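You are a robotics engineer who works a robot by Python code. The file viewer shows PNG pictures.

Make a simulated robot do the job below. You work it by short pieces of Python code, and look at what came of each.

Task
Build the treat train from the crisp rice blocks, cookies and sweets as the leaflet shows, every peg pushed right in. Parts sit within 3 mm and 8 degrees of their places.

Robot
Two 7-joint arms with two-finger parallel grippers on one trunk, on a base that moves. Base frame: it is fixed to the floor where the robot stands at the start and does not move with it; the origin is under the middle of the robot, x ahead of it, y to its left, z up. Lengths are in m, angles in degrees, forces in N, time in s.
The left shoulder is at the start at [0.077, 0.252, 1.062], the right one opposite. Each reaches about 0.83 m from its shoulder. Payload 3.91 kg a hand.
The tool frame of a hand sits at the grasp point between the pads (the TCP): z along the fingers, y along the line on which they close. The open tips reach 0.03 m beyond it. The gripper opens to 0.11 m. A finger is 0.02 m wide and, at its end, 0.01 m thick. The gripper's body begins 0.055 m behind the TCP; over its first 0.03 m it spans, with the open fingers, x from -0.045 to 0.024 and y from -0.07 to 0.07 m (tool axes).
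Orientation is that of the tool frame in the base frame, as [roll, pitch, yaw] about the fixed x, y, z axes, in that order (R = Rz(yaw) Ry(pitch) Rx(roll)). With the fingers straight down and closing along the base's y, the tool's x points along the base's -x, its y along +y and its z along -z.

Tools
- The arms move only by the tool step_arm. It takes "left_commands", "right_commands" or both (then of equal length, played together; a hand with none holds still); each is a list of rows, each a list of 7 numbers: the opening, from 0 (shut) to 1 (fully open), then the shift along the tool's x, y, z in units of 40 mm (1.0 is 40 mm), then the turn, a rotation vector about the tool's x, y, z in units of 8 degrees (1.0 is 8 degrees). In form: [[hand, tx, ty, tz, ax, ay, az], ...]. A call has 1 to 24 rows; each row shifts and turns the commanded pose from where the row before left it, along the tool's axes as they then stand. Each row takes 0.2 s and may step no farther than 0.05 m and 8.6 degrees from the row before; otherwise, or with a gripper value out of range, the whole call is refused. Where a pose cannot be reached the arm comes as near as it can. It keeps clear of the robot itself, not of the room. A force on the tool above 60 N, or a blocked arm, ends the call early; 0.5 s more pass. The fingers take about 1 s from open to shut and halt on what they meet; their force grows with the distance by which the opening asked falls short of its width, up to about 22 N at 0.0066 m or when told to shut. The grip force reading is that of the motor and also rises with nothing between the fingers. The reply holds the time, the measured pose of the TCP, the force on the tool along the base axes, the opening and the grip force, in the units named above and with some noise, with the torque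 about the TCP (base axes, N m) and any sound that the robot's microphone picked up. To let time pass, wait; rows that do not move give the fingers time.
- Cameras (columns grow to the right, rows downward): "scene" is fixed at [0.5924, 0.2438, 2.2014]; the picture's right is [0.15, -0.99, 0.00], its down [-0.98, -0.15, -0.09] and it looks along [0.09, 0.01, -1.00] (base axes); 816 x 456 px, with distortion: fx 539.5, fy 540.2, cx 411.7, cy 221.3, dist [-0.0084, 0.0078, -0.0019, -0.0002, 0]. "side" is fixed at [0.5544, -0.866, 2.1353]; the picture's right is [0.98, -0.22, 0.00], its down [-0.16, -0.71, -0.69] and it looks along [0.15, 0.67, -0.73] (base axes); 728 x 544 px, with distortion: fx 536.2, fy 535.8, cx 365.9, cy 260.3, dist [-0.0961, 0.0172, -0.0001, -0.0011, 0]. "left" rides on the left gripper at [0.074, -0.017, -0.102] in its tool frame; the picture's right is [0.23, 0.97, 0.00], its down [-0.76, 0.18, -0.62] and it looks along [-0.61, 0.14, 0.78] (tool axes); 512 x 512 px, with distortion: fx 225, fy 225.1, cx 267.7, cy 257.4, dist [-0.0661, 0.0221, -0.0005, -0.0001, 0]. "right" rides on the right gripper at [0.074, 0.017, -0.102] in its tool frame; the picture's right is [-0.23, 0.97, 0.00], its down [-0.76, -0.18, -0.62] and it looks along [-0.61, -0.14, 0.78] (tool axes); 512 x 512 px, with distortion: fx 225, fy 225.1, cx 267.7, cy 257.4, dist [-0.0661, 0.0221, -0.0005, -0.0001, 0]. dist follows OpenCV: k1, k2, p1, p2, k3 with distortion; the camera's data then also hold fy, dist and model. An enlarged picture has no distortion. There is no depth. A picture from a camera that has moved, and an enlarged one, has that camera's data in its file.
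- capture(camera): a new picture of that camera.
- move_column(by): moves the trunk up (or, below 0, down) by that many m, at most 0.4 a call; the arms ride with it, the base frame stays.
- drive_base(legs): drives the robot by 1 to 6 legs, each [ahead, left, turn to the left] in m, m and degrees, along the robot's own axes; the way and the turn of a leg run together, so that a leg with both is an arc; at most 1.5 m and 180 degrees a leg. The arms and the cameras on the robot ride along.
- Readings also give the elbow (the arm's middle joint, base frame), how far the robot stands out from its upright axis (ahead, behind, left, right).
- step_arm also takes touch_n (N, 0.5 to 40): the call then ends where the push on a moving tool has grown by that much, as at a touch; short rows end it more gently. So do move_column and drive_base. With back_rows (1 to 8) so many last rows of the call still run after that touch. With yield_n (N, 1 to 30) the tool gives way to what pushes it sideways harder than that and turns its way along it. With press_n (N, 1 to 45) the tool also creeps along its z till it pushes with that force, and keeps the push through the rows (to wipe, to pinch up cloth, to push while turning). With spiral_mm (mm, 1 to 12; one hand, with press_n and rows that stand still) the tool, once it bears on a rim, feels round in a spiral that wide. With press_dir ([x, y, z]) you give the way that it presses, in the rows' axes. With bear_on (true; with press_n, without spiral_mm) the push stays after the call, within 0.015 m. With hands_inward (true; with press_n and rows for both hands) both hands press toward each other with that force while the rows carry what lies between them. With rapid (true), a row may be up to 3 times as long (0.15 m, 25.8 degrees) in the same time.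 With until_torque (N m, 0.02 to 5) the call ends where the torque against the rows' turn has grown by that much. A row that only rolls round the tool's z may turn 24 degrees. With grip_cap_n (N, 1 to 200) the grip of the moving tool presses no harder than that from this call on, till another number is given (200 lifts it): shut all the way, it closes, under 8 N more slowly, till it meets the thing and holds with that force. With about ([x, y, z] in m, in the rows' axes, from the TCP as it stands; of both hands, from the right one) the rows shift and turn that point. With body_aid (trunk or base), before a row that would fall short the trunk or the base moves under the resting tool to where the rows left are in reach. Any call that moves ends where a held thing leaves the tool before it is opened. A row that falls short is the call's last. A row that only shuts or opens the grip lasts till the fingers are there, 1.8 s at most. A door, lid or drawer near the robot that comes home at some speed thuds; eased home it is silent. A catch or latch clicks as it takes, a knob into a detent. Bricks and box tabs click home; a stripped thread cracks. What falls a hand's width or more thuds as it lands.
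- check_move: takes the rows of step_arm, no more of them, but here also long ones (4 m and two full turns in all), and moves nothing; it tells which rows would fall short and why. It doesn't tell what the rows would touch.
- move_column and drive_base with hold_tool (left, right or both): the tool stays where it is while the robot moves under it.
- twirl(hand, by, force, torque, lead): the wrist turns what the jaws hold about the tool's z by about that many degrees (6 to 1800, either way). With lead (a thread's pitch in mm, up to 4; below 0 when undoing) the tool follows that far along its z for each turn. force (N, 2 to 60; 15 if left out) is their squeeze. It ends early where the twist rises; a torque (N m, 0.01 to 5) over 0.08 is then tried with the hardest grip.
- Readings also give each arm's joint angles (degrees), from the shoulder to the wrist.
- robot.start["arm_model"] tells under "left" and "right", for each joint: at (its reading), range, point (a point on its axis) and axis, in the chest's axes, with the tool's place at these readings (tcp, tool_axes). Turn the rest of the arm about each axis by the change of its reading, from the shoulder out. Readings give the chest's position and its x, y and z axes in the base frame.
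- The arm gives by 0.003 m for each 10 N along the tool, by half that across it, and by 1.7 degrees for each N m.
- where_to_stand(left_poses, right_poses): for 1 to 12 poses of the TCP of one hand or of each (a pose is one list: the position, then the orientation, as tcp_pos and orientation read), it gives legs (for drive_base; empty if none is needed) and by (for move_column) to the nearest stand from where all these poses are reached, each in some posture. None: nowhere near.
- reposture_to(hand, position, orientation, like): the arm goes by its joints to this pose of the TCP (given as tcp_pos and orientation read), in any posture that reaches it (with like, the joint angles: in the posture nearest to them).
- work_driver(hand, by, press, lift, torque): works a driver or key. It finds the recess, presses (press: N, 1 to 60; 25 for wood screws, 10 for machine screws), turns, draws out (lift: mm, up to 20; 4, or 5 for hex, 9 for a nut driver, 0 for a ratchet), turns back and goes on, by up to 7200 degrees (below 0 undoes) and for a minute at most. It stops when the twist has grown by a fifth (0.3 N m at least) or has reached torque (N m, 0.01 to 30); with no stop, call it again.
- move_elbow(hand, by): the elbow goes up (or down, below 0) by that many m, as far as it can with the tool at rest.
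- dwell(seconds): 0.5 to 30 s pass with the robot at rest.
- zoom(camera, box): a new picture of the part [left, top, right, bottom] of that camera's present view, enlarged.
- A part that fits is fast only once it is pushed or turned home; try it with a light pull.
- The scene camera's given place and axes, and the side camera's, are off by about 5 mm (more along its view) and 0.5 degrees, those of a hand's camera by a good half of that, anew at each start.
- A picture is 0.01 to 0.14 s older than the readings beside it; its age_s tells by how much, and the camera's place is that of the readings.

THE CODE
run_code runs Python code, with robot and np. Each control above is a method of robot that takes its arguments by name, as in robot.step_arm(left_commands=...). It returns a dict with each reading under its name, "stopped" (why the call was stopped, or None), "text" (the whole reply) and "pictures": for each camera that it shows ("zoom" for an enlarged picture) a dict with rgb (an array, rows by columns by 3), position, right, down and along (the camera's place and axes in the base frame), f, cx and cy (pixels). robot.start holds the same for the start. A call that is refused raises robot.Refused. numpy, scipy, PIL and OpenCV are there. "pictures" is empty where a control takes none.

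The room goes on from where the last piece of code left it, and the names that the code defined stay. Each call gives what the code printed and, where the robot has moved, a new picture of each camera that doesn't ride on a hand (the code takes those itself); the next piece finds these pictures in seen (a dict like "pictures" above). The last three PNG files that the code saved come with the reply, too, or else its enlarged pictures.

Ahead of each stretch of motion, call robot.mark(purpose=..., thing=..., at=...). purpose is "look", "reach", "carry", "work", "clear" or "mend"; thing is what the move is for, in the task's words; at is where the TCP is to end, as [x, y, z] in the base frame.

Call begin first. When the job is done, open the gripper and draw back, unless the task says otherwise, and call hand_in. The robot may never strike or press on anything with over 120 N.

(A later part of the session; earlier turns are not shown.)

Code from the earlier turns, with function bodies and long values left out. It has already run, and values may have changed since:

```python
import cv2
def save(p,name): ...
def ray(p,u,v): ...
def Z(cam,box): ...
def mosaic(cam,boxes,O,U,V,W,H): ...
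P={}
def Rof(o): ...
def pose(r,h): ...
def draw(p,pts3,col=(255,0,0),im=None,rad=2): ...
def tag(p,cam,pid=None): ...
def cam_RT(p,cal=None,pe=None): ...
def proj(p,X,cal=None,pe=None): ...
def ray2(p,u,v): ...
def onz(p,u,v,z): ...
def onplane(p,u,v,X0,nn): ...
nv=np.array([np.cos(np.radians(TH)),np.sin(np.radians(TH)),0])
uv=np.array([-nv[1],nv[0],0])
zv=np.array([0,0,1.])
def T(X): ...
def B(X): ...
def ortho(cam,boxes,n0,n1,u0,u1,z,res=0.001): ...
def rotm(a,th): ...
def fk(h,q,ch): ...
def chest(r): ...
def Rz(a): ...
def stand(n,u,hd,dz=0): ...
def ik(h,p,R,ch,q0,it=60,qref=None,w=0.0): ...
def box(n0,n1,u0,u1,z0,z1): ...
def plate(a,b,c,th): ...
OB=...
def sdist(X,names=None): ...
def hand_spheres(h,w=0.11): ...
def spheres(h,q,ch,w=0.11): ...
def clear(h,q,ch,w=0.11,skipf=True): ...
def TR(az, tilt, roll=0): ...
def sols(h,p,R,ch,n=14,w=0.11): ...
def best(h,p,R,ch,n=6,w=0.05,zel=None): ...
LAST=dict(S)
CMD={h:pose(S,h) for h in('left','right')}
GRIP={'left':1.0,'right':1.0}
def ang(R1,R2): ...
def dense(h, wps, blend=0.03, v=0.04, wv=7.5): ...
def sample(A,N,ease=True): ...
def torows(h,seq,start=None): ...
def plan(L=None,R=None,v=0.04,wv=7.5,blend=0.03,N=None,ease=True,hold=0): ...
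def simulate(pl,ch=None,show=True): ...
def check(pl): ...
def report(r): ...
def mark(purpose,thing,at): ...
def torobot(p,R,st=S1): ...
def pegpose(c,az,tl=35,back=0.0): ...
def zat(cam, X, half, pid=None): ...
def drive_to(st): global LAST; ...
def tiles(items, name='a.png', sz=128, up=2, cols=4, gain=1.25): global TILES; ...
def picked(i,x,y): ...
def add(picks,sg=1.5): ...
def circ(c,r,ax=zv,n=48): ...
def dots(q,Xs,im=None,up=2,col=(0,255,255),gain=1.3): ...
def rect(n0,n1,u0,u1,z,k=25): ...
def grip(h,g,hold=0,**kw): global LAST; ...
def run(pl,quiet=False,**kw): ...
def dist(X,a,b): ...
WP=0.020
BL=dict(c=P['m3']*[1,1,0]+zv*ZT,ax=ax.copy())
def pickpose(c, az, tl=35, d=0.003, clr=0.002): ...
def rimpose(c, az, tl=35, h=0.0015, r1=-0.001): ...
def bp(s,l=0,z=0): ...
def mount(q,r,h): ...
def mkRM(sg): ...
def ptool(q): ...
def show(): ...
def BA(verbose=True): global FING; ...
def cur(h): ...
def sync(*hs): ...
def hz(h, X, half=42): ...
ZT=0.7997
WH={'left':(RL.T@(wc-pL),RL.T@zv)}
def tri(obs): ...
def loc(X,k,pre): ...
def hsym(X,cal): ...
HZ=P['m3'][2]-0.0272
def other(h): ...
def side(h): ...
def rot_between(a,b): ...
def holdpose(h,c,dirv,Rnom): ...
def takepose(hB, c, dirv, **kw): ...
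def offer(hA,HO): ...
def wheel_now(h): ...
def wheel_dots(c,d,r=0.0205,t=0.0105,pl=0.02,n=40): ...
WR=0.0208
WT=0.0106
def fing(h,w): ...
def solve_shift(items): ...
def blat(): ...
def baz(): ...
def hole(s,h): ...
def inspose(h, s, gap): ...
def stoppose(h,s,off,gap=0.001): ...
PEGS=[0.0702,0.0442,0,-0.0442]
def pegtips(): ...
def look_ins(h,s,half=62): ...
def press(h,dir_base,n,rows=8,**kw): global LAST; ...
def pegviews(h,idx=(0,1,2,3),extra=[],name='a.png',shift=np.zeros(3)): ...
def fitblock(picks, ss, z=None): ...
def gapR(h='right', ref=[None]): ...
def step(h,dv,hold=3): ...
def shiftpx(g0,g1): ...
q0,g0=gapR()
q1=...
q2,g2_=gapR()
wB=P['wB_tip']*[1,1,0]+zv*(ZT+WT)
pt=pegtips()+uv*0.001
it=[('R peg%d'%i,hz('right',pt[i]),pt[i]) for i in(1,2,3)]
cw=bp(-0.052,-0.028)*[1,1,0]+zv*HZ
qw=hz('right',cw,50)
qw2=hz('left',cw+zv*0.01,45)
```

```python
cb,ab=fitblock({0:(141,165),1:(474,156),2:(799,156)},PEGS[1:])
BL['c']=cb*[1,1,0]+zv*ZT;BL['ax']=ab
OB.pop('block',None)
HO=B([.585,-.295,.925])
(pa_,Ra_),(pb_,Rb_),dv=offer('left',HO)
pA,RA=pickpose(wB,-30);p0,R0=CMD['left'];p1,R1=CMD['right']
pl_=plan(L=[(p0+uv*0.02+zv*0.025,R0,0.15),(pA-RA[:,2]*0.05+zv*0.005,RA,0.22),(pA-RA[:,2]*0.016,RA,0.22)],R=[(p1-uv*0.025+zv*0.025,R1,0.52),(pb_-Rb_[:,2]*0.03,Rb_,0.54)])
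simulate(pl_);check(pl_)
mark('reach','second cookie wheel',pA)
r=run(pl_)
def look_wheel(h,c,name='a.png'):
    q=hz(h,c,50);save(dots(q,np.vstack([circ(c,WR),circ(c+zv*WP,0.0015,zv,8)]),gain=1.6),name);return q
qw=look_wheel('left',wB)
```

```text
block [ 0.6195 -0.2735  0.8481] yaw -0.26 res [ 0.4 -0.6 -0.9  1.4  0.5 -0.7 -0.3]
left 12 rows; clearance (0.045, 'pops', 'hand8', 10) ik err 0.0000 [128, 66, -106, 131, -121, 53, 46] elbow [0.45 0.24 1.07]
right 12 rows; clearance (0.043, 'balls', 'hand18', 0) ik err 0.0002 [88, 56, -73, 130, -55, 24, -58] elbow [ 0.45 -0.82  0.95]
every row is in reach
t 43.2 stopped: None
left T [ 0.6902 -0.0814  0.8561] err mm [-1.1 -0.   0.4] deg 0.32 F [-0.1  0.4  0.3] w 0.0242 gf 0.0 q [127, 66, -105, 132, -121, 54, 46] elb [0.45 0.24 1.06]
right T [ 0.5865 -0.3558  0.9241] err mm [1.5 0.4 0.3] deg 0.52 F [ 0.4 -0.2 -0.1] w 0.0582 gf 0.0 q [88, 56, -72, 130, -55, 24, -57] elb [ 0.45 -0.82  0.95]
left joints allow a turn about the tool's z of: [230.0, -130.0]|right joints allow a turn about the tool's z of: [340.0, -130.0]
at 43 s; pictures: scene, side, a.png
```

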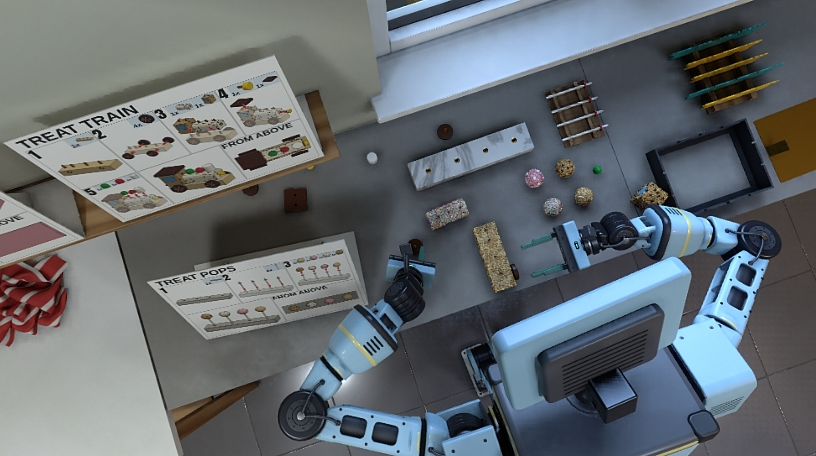

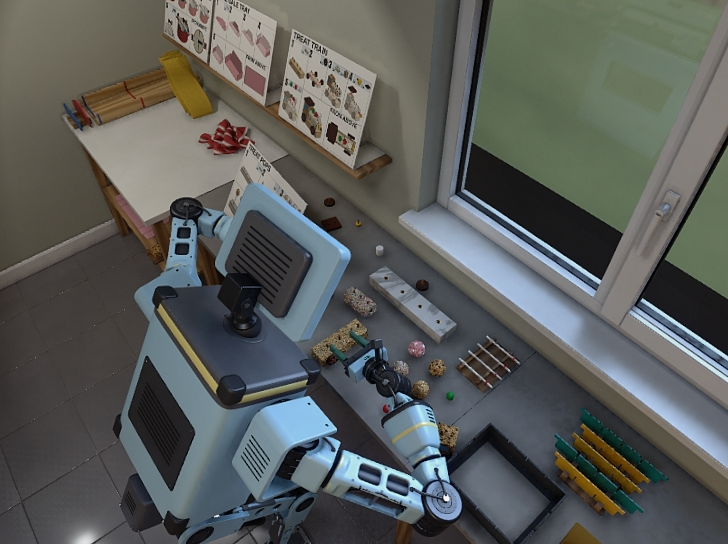

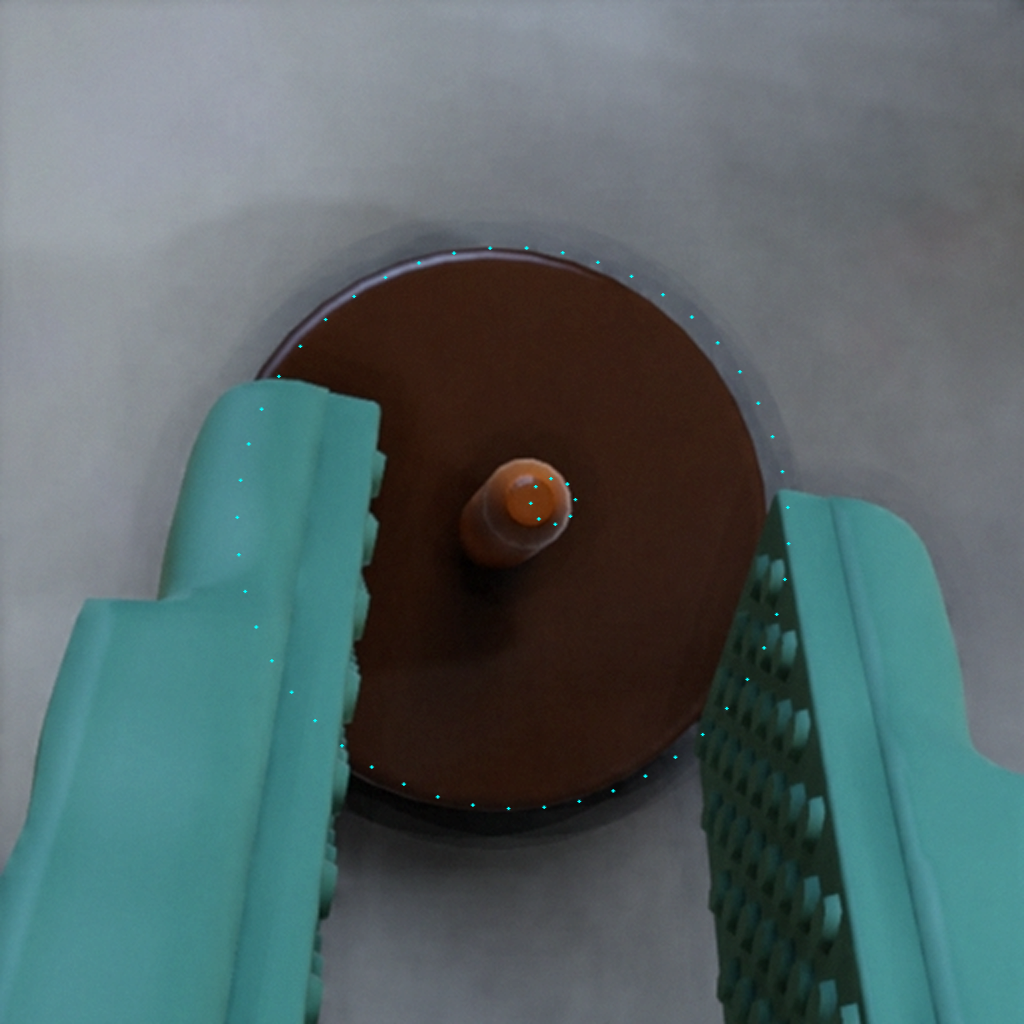

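```python
def px2(q,u,v): return (q,(u+0.5)/2-0.5,(v+0.5)/2-0.5)
def pinch(h,c,az,thing,tl=35):
    sync(h);pA,RA=pickpose(c,az,tl)
    mark('reach',thing,pA)
    r=run(plan(**{h[0].upper():[(pA,RA,0.2)]},N=2),quiet=True)
    r=grip(h,0.0);p,R=cur(h);print('at',np.round(T(p-pA)*1e3,1))
    ct=R.T@(c-p);ct[1]=0;WH[h]=(ct,R.T@zv);print(WH[h]);return r
wB=onz(*px2(qw,530,501),ZT+WT+WP)-zv*WP;print(T(wB))
r=pinch('left',wB,-30,'second cookie wheel')
assert 0.003<r['left_gripper_width']<0.007
sync();(pa_,Ra_),(pb_,Rb_),dv=offer('left',HO)
p0,R0=CMD['left']
pl_=plan(L=[(p0+zv*0.055-nv*0.015,R0,0),(B([.60,-.20,.935]),TR(-70,55),0),(pa_,Ra_,0)])
simulate(pl_)
mark('carry','second cookie wheel',pa_)
r=run(pl_)
def look_offer(hA):
    c_,d_=wheel_now(hA);hB=other(hA);qB=hz(hB,c_,55);qA=hz(hA,c_,75)
    save(dots(qB,wheel_dots(c_,d_,WR,WT),gain=1.4),'a.png');save(dots(qA,np.vstack([wheel_dots(c_,d_,WR,WT),fing(hB,LAST[hB+'_gripper_width'])]),gain=1.4),'b.png')
    print('other fingers predicted',np.round(proj(qA,fing(hB,LAST[hB+'_gripper_width']))*2+.5).tolist());return qB,qA,c_,d_
qB,qA,c_,d_=look_offer('left')
```

```text
[ 0.71014877 -0.09054644  0.8103    ]
t 44.9 stopped: None
left T [ 0.6994 -0.0852  0.8423] err mm [-0.3 -0.6 -0.3] deg 0.17 F [ 0.4 -0.5  0.8] w 0.0045 gf 22.5 q [125, 65, -106, 130, -122, 52, 46] elb [0.45 0.23 1.06]
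right T [ 0.5866 -0.3558  0.924 ] err mm [1.6 0.3 0.2] deg 0.49 F [0.  0.1 0. ] w 0.0582 gf 0.0 q [88, 56, -72, 130, -55, 24, -57] elb [ 0.45 -0.82  0.95]
left joints allow a turn about the tool's z of: [240.0, -130.0]
at [-0.4 -0.3 -0.3]
(array([-0.0084698 ,  0.        ,  0.03322228]), array([ 5.75291922e-01,  3.64171864e-04, -8.17948087e-01]))
left 14 rows; clearance (0.051, 'pops', 'hand8', 0) ik err 0.0001 [98, 58, -80, 132, -49, 20, -60] elbow [0.47 0.21 0.98]
t 48.2 stopped: None
left T [ 0.5849 -0.2636  0.9382] err mm [-0.1  0.1 -0.8] deg 0.24 F [-0.7  0.1  0.1] w 0.0044 gf 21.9 q [98, 58, -80, 133, -50, 19, -58] elb [0.47 0.21 0.98]
right T [ 0.5867 -0.3557  0.9242] err mm [0.7 0.1 0.3] deg 0.49 F [ 0.1 -0.9 -0.8] w 0.0582 gf 0.0 q [88, 56, -72, 130, -55, 24, -57] elb [ 0.45 -0.82  0.95]
left joints allow a turn about the tool's z of: [130.0, -340.0]
other fingers predicted [[727.0, 477.0], [265.0, 381.0], [779.0, 374.0], [276.0, 263.0]]
at 48 s; pictures: scene, side, a.png, b.png
```

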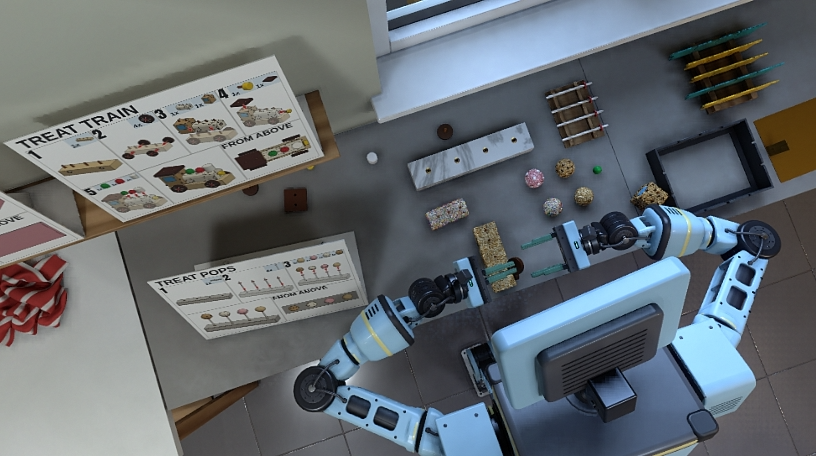

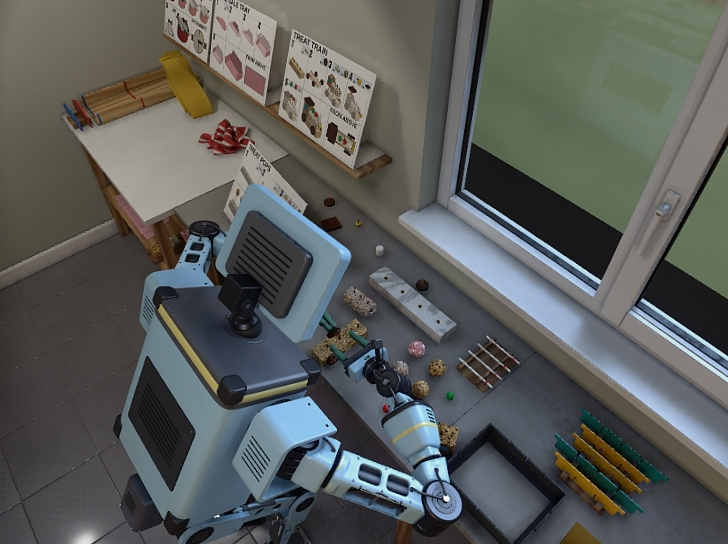

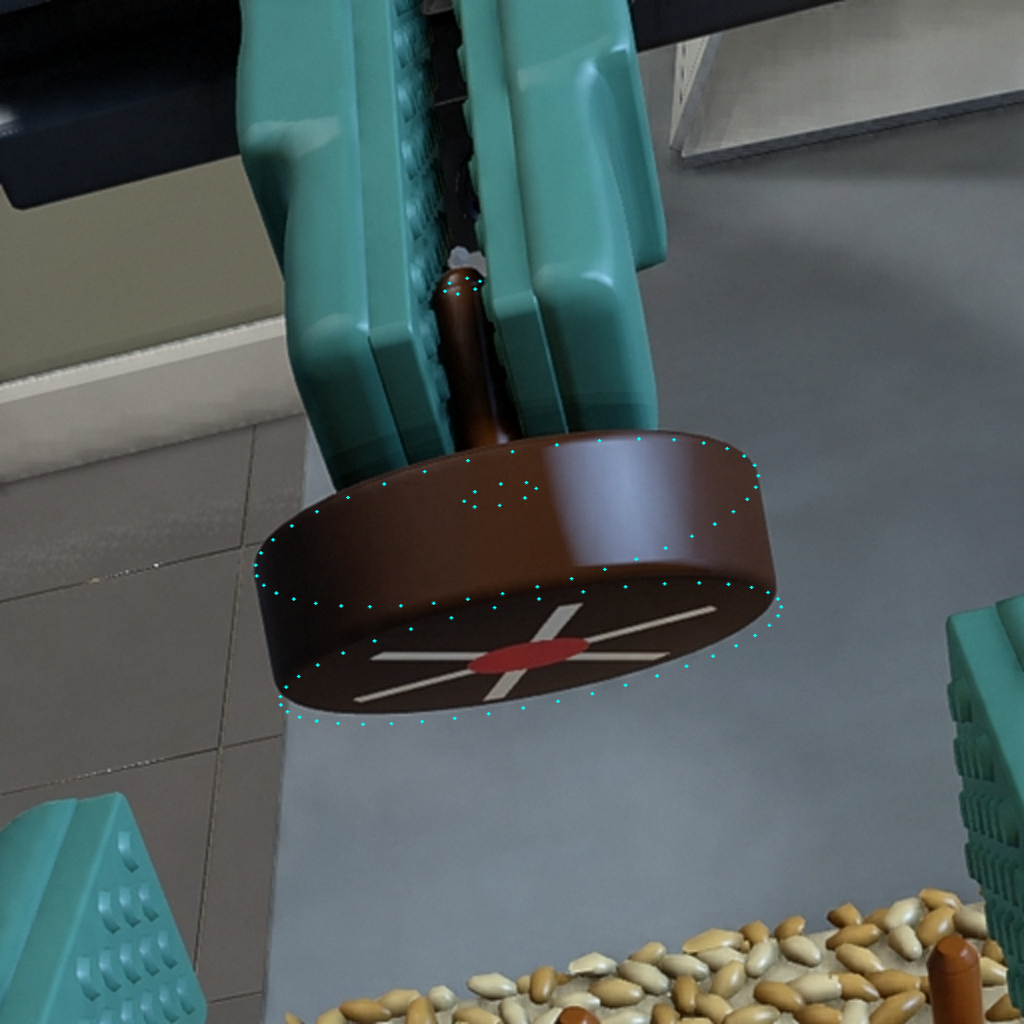

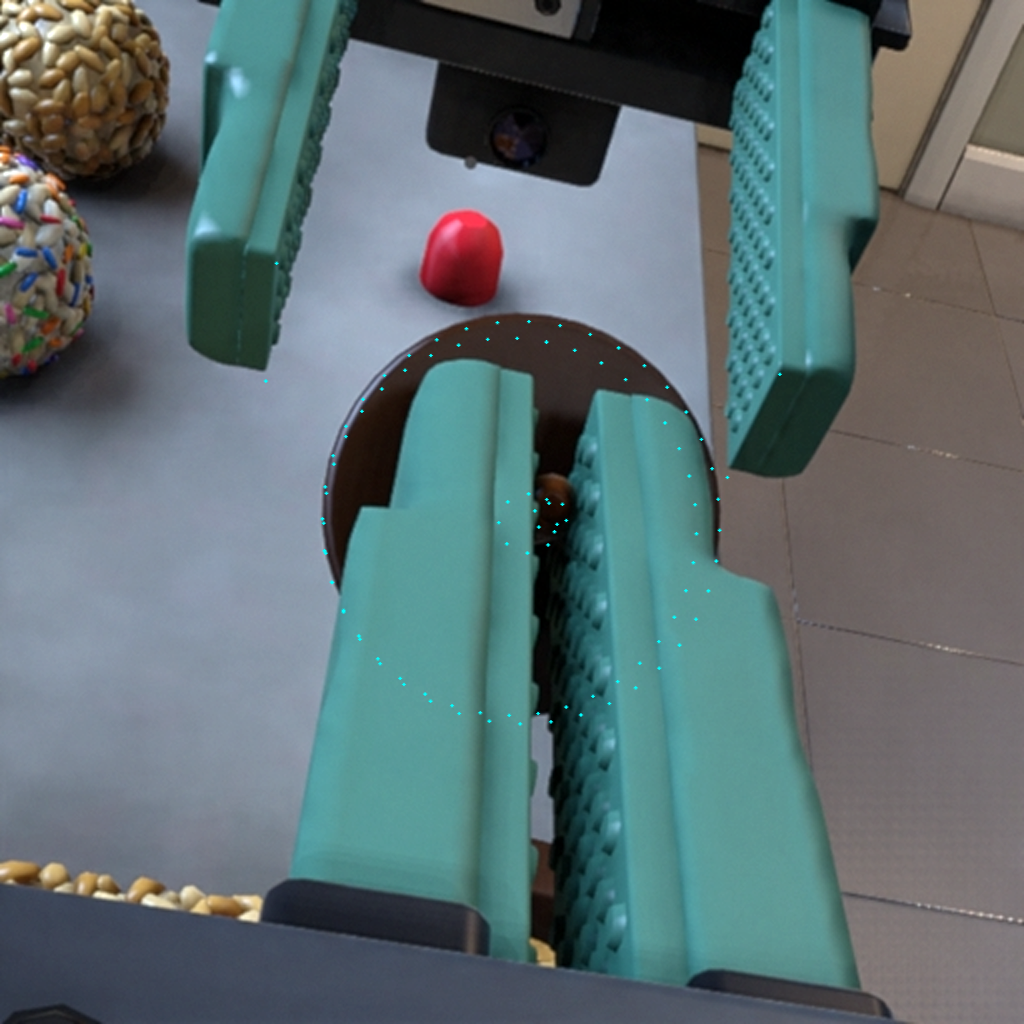

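```python
def take(hA,qB,qA,c_,d_,offB,offA,offF,thing):
    hB=other(hA)
    e=solve_shift([(qA,c_,offA,1)]);p,R=cur(hA);WH[hA]=(WH[hA][0]+R.T@e,WH[hA][1])
    dl=solve_shift([(qB,c_,offB,1),(qA,c_,np.array(offA)-offF,1)])
    sync(hB);pb_,Rb_=takepose(hB,c_+dl,d_,h=0.002,r1=-0.0005)
    mark('reach',thing,pb_)
    run(plan(**{hB[0].upper():[(pb_,Rb_,0.48)]},N=3),quiet=True)
    r=grip(hB,0.0);return look_offer(hA)
qB,qA,c_,d_=take('left',qB,qA,c_,d_,(-2,-7),(0,-8),(0,-9),'second cookie wheel')
```

```text
shift mm [ 0.16 -0.55  0.59] res px [-0.  0.]
shift mm [-0.03  0.52  0.34] res px [ 0.6 -0.   0.7  0. ]
t 50.2 stopped: None
left T [ 0.585  -0.2634  0.9381] err mm [ 0.   0.3 -0.9] deg 0.37 F [ 0.3 -0.6  0.7] w 0.0044 gf 22.0 q [98, 58, -80, 133, -50, 19, -58] elb [0.47 0.21 0.98]
right T [ 0.5846 -0.3267  0.9185] err mm [ 0.2 -0.8  0.3] deg 0.14 F [-1.2  0.5  0.7] w 0.0404 gf 22.2 q [92, 52, -77, 130, -62, 20, -50] elb [ 0.48 -0.8   0.94]
right joints allow a turn about the tool's z of: [350.0, -130.0]
other fingers predicted [[659.0, 661.0], [308.0, 593.0], [710.0, 565.0], [324.0, 487.0]]
at 50 s; pictures: scene, side, a.png, b.png
```

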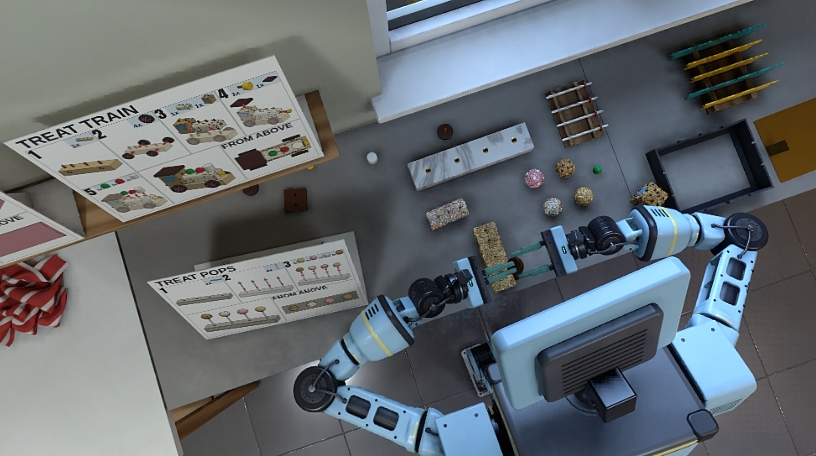

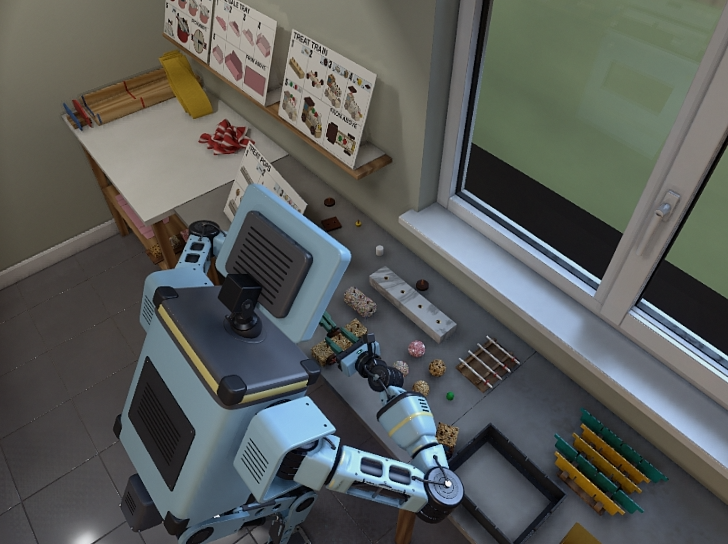

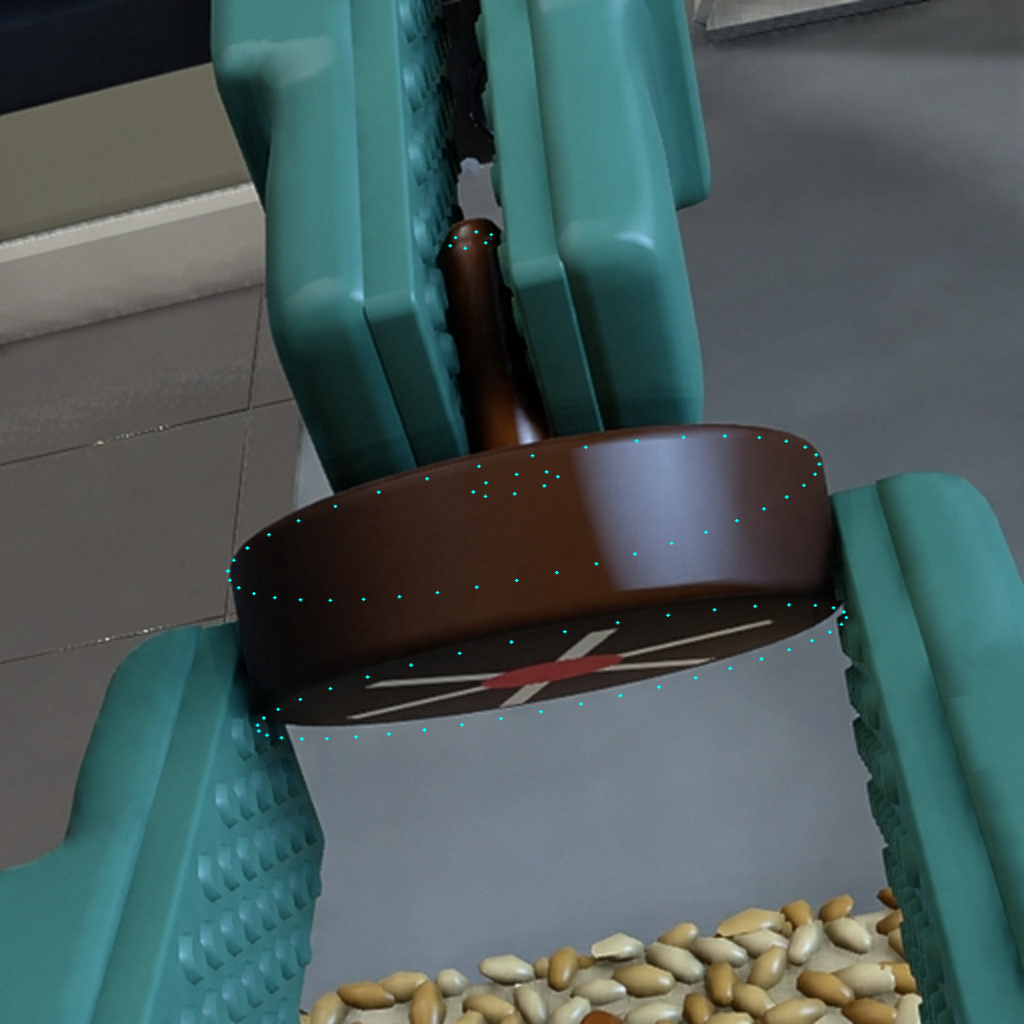

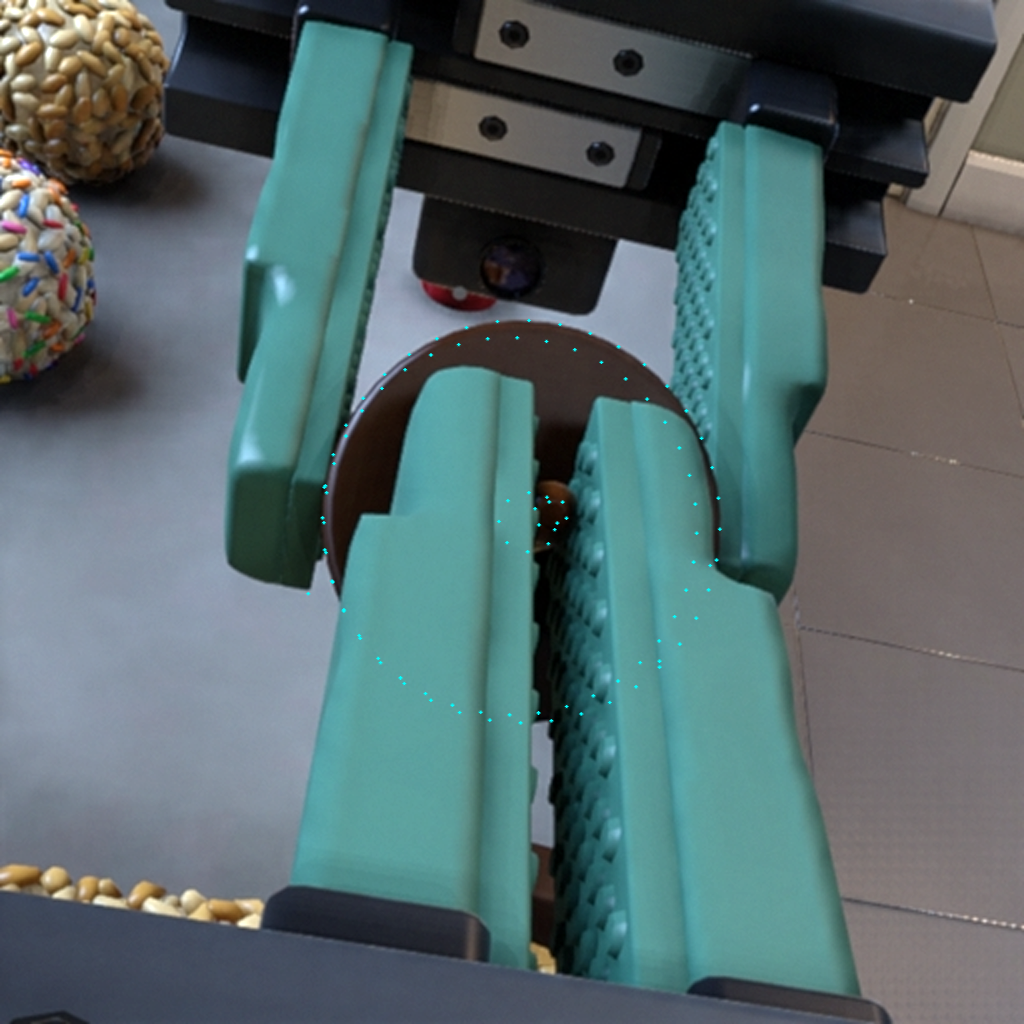

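```python
def handoff(hA,qB,qA,c_,d_,offB,offRel,s,stopoff,thing):
    hB=other(hA);sg=side(hA)
    dl=solve_shift([(qB,c_,offB,1),(qA,c_,offRel,1)])
    p,R=cur(hB);ct=R.T@(c_+dl-p);WH[hB]=(ct,R.T@d_);print(WH[hB])
    mark('clear',thing,CMD[hA][0])
    grip(hA,0.15);sync()
    pi_,Ri_=inspose(hB,s,0.005);ps_,Rs_=stoppose(hA,s,stopoff,0.005)
    p0,R0=CMD[hA];p1,R1=CMD[hB]
    pl_=plan(**{hA[0].upper():[(p0-R0[:,2]*0.03,R0,0.15),(ps_+uv*sg*0.010+zv*0.045,Rs_,0.15),(ps_,Rs_,0.15)],hB[0].upper():[(p1-uv*sg*0.004,R1,0),(pi_-uv*sg*0.006+zv*0.045,Ri_,0),(pi_,Ri_,0)]},v=0.03,blend=0.02)
    simulate(pl_)
    return pl_,pi_
pl_,pi_=handoff('left',qB,qA,c_,d_,(-1,-13),(2,5),0.052,0,'second cookie wheel')
```

```text
shift mm [-0.04  1.11  0.33] res px [-1.   0.1 -1.5 -0.1]
(array([ 0.01212234, -0.00013198,  0.03198317]), array([8.18485693e-01, 3.01443063e-04, 5.74526830e-01]))
t 50.8 stopped: None
left T [ 0.5854 -0.2634  0.9382] err mm [ 0.4  0.4 -0.8] deg 0.53 F [ 0.5 -0.1 -0.1] w 0.0167 gf 0.0 q [98, 58, -79, 132, -50, 20, -58] elb [0.47 0.21 0.98]
right T [ 0.5849 -0.3268  0.9186] err mm [ 0.6 -0.8  0.4] deg 0.08 F [ 0.1 -0.4  0.1] w 0.0404 gf 21.9 q [92, 52, -77, 130, -62, 20, -50] elb [ 0.48 -0.8   0.94]
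left joints allow a turn about the tool's z of: [130.0, -340.0]
left 11 rows; clearance (0.02, 'boiler', 'hand8', 10) ik err 0.0001 [121, 47, -98, 114, -79, 50, -29] elbow [0.53 0.16 1.04]
right 11 rows; clearance (0.013, 'balls', 'hand18', 10) ik err 0.0001 [120, 38, -98, 112, -83, 49, -22] elbow [ 0.56 -0.75  1.04]
at 51 s; pictures: scene, side
```

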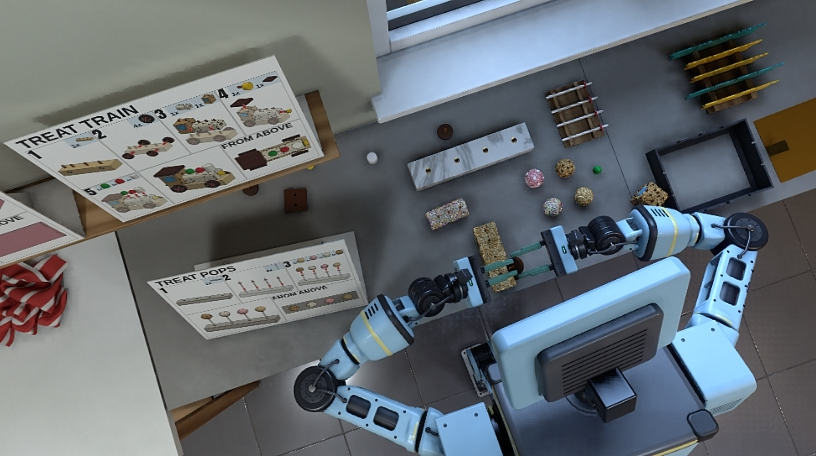

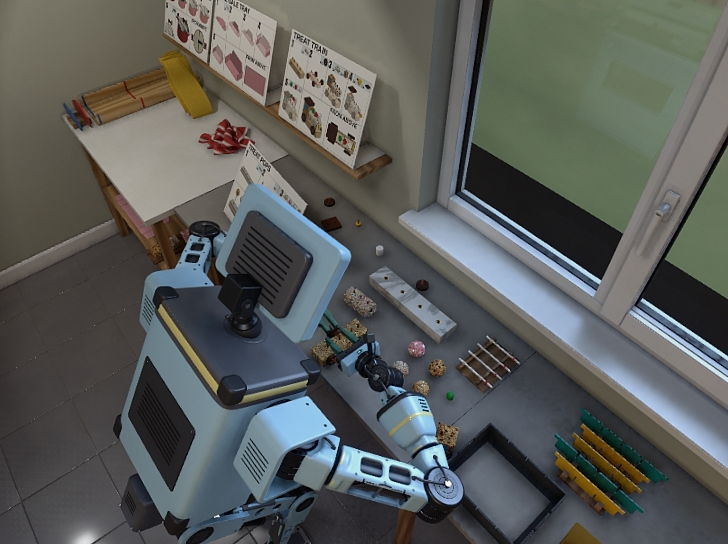

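```python
OBall=dict(OB)
def only(*names):
    OB.clear();OB.update({k:OBall[k] for k in(names or OBall)})
only('pops');simulate(pl_);only()
mark('carry','second cookie wheel',pi_)
r=run(pl_)
qB,qA,c_,d_=look_ins('right',0.052)
```

```text
left 11 rows; clearance (0.052, 'pops', 'fore35', 10) ik err 0.0001 [121, 47, -98, 114, -79, 50, -29] elbow [0.53 0.16 1.04]
right 11 rows; clearance (0.372, 'pops', 'hand1', 0) ik err 0.0001 [120, 38, -98, 112, -83, 49, -22] elbow [ 0.56 -0.75  1.04]
t 53.3 stopped: None
left T [ 0.671  -0.2164  0.8415] err mm [-0.8 -0.9  0.8] deg 0.41 F [-0.4 -0.4 -1.2] w 0.0167 gf 0.1 q [120, 47, -98, 115, -80, 49, -28] elb [0.53 0.17 1.05]
right T [ 0.6698 -0.3545  0.8399] err mm [-1.5  0.3 -1.2] deg 0.12 F [-0.4  0.5  1.8] w 0.0404 gf 22.4 q [119, 38, -98, 112, -84, 49, -22] elb [ 0.55 -0.75  1.04]
left joints allow a turn about the tool's z of: [140.0, -240.0]|right joints allow a turn about the tool's z of: [250.0, -150.0]
tip - hole [-0.5 -5.2 -0.9] dir [ 0.0029  1.     -0.0018]
at 53 s; pictures: scene, side, a.png, b.png
```

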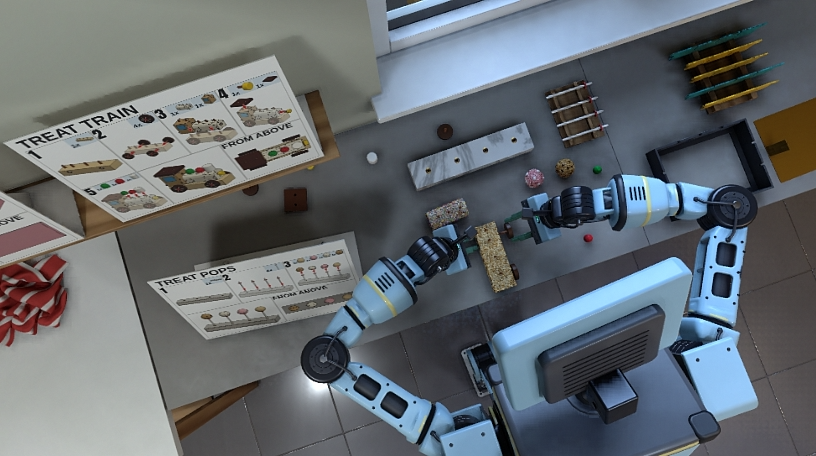

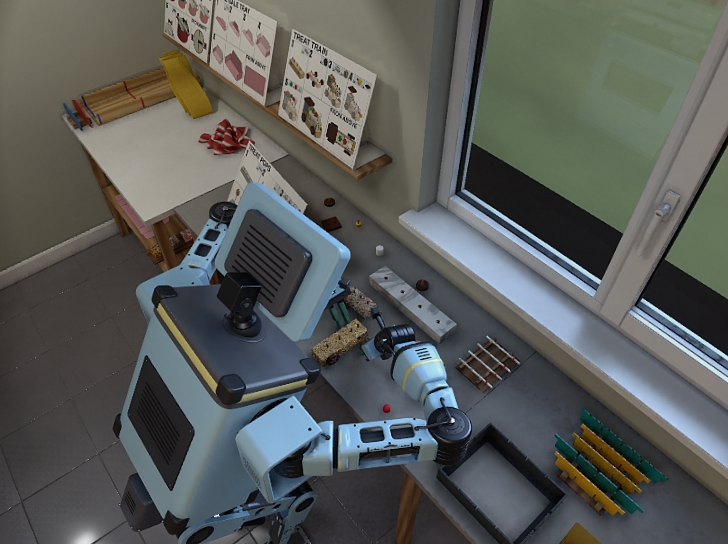

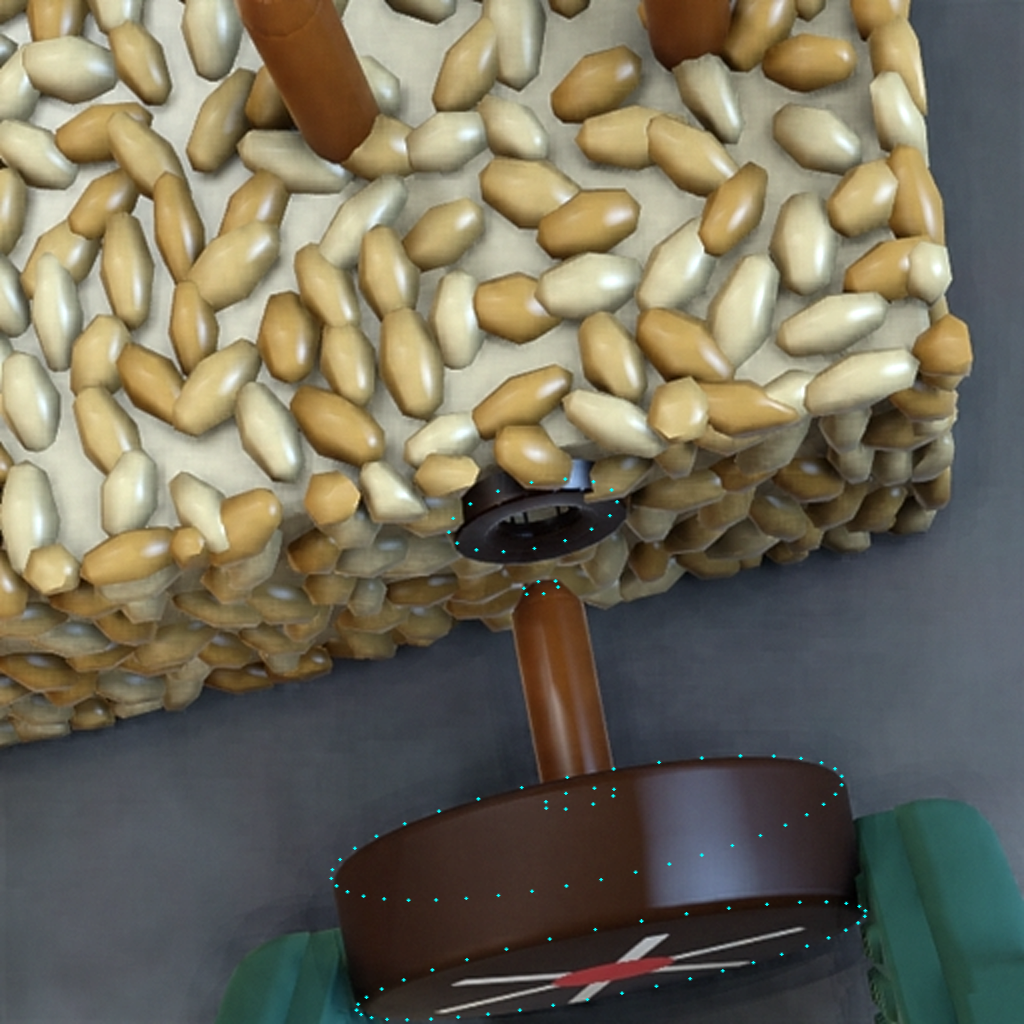

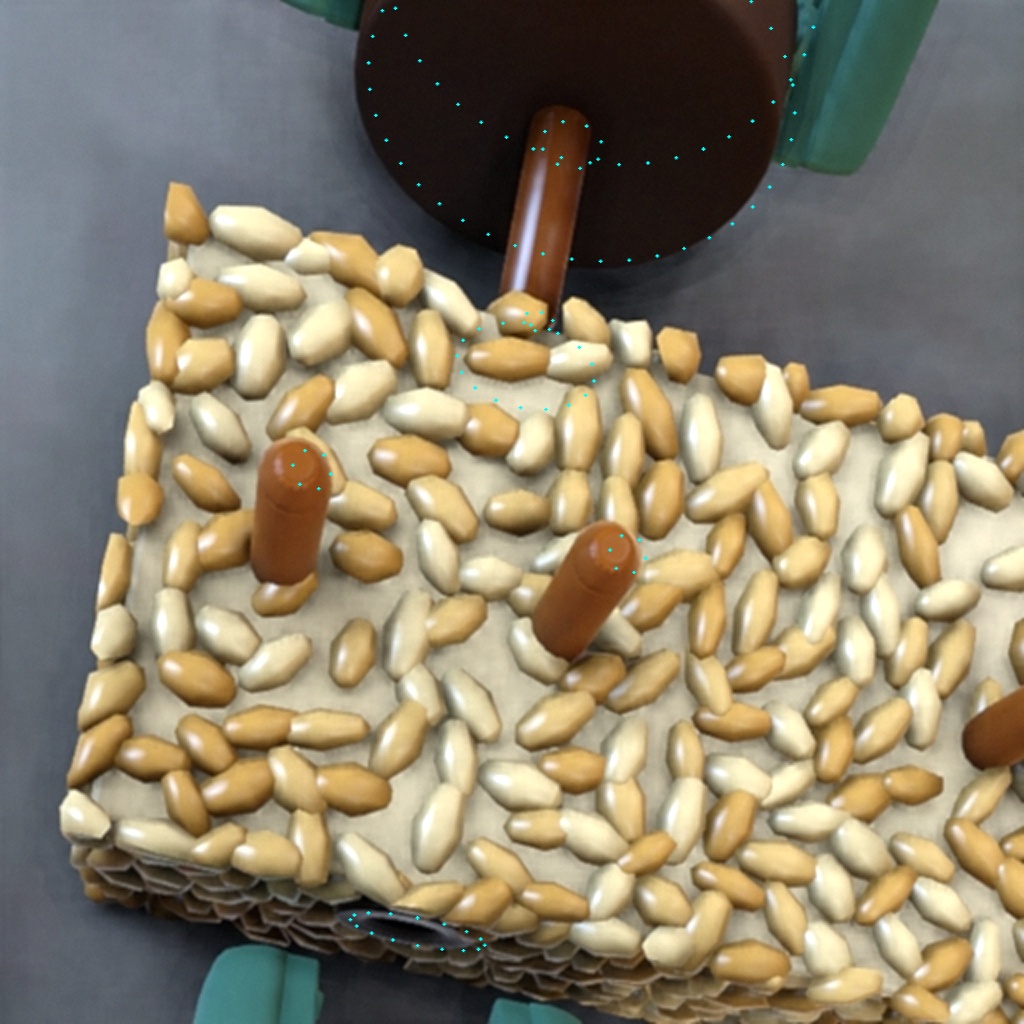

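```python
def slide_in(hB,qB,qA,c_,d_,offB,offRel,offBlockA,s,stopoff,thing,extra=0.001):
    hA=other(hB)
    dl=solve_shift([(qB,c_+d_*WP,offB,1),(qA,c_+d_*0.01,offRel,1)])
    eA=solve_shift([(qA,hole(s,hA),offBlockA,1)])*[1,1,0]
    sync()
    pi0,Ri_=inspose(hB,s,0.001);pi1,_=inspose(hB,s,-WP+0.0008-extra)
    ps_,Rs_=stoppose(hA,s,stopoff,0.0005)
    mark('work',thing,pi1)
    run(plan(**{hA[0].upper():[(ps_+eA,Rs_,0.15)],hB[0].upper():[(pi0-dl,Ri_,0)]},N=2),quiet=True)
    c2,d2=wheel_now(hB);print('tip-hole',np.round(T(c2+dl+d2*WP-hole(s,hB))*1e3,1))
    return run(plan(**{hB[0].upper():[(pi1-dl,Ri_,0)]},N=7,ease=False),touch_n=7)
r=slide_in('right',qB,qA,c_,d_,(-6,-9),(-3,6),(-9,0),0.052,0,'second cookie wheel')
qB,qA,c_,d_=look_ins('right',0.052)
```

```text
shift mm [-0.11  0.72  0.18] res px [ 2.6 -0.4  3.1  0.6]
shift mm [ 0.87  0.16 -0.13] res px [0. 0.]
tip-hole [-0.3  0.2 -0.5]
t 56.0 stopped: None
left T [ 0.6723 -0.2194  0.841 ] err mm [-0.3  0.5  0.3] deg 0.31 F [-0.   0.1  0.2] w 0.0167 gf 0.0 q [120, 46, -98, 114, -80, 50, -28] elb [0.53 0.16 1.05]
right T [ 0.671  -0.3303  0.8407] err mm [-0.6  0.  -0.2] deg 0.07 F [-0.6 -0.  -1.4] w 0.0404 gf 22.1 q [119, 34, -97, 110, -85, 49, -19] elb [ 0.57 -0.72  1.04]
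right joints allow a turn about the tool's z of: [250.0, -150.0]
tip - hole [-0.  19.5 -0.7] dir [ 0.0025  1.     -0.0013]
at 56 s; pictures: scene, side, a.png, b.png
```

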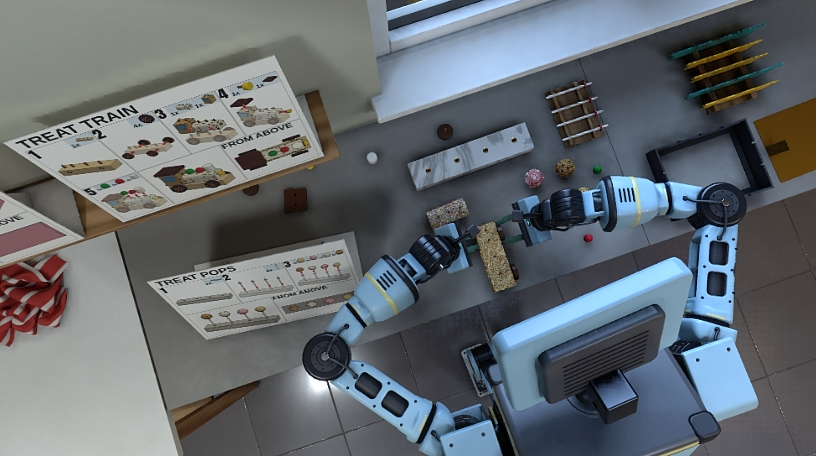

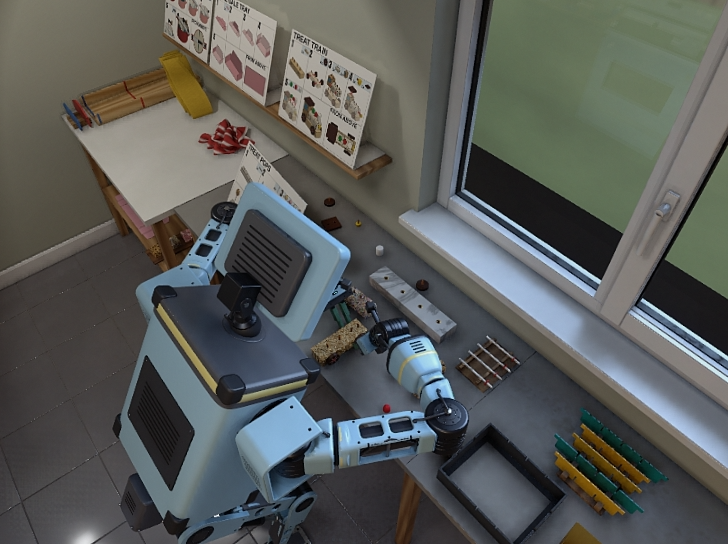

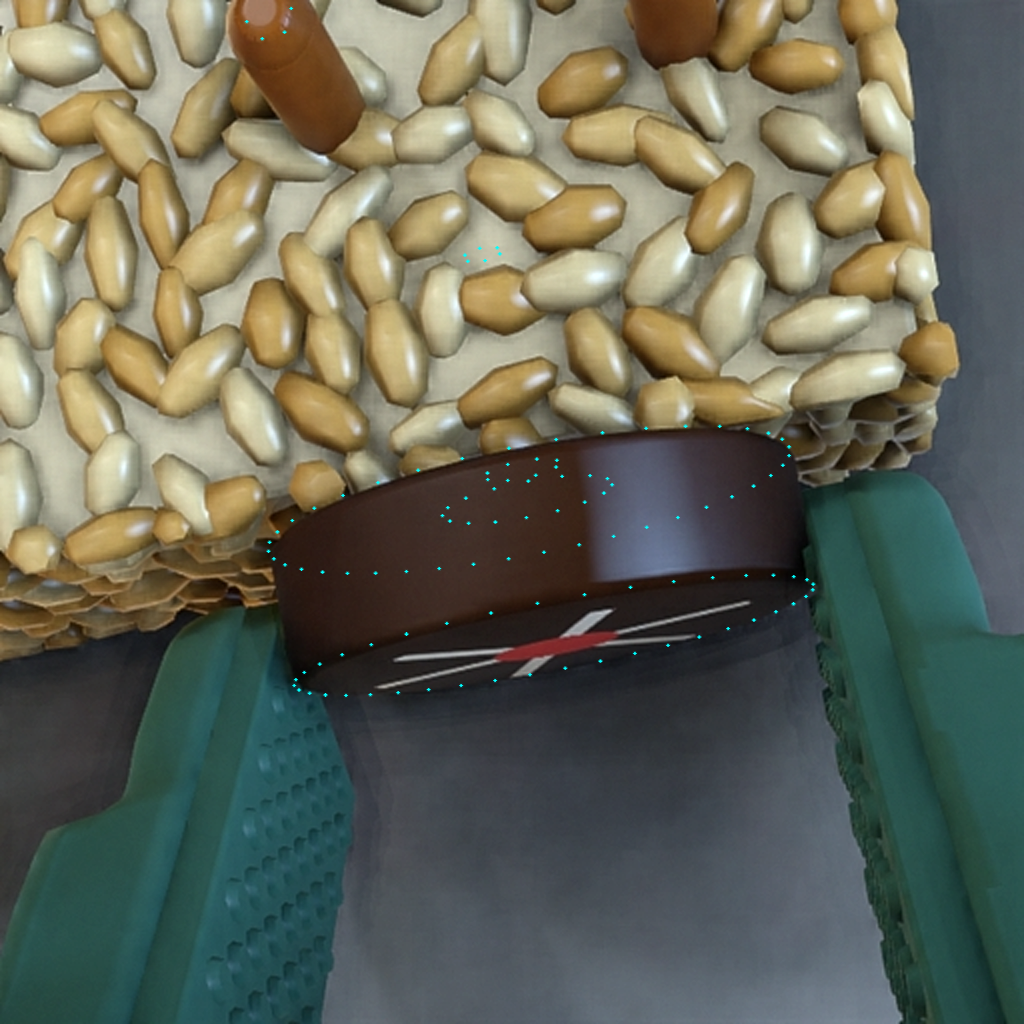

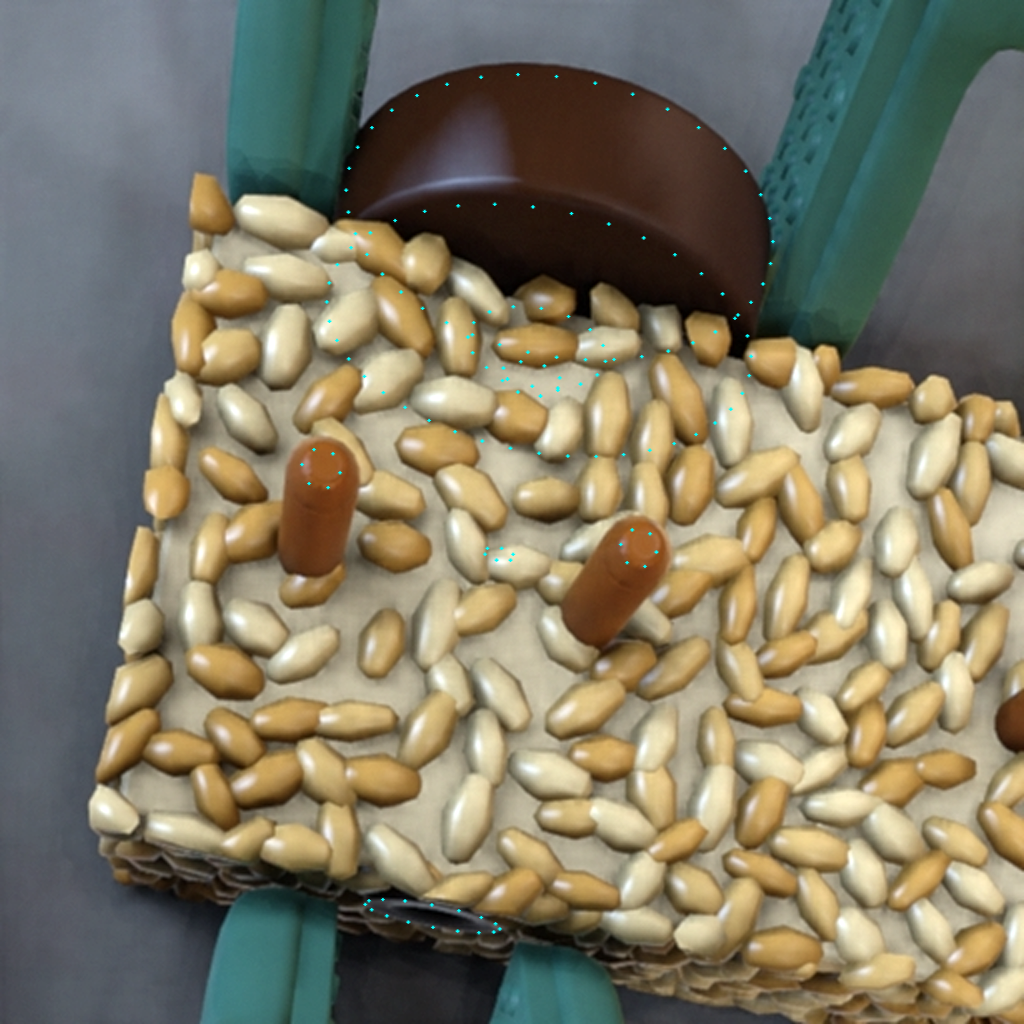

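```python
def both(dL,dR,N=4,hold=0,**kw):
    return run(plan(L=[(CMD['left'][0]+dL,CMD['left'][1],GRIP['left'])],R=[(CMD['right'][0]+dR,CMD['right'][1],GRIP['right'])],N=N,hold=hold),**kw)
q0,g0=gapR()
r=both(-blat()*0.012,blat()*0.011,N=6,hold=2)
q1,g1=gapR();print(shiftpx(g0,g1));save(np.hstack([q0['rgb'],q1['rgb']]),'a.png')
```

```text
t 57.6 stopped: None
left T [ 0.6744 -0.2215  0.8395] err mm [ 1.8 10.4 -1.2] deg 1.57 F [-0.3 24.1  0.2] w 0.0167 gf 0.0 q [120, 45, -99, 114, -81, 50, -26] elb [0.54 0.15 1.05]
right T [ 0.6727 -0.3284  0.8407] err mm [ 1.2 -9.1 -0.2] deg 1.52 F [  0.2 -24.2   2.4] w 0.0403 gf 21.6 q [120, 33, -98, 110, -85, 50, -18] elb [ 0.57 -0.72  1.04]
left joints allow a turn about the tool's z of: [140.0, -240.0]|right joints allow a turn about the tool's z of: [190.0, -150.0]
(4, 32, 0.97)
at 58 s; pictures: scene, side, a.png
```

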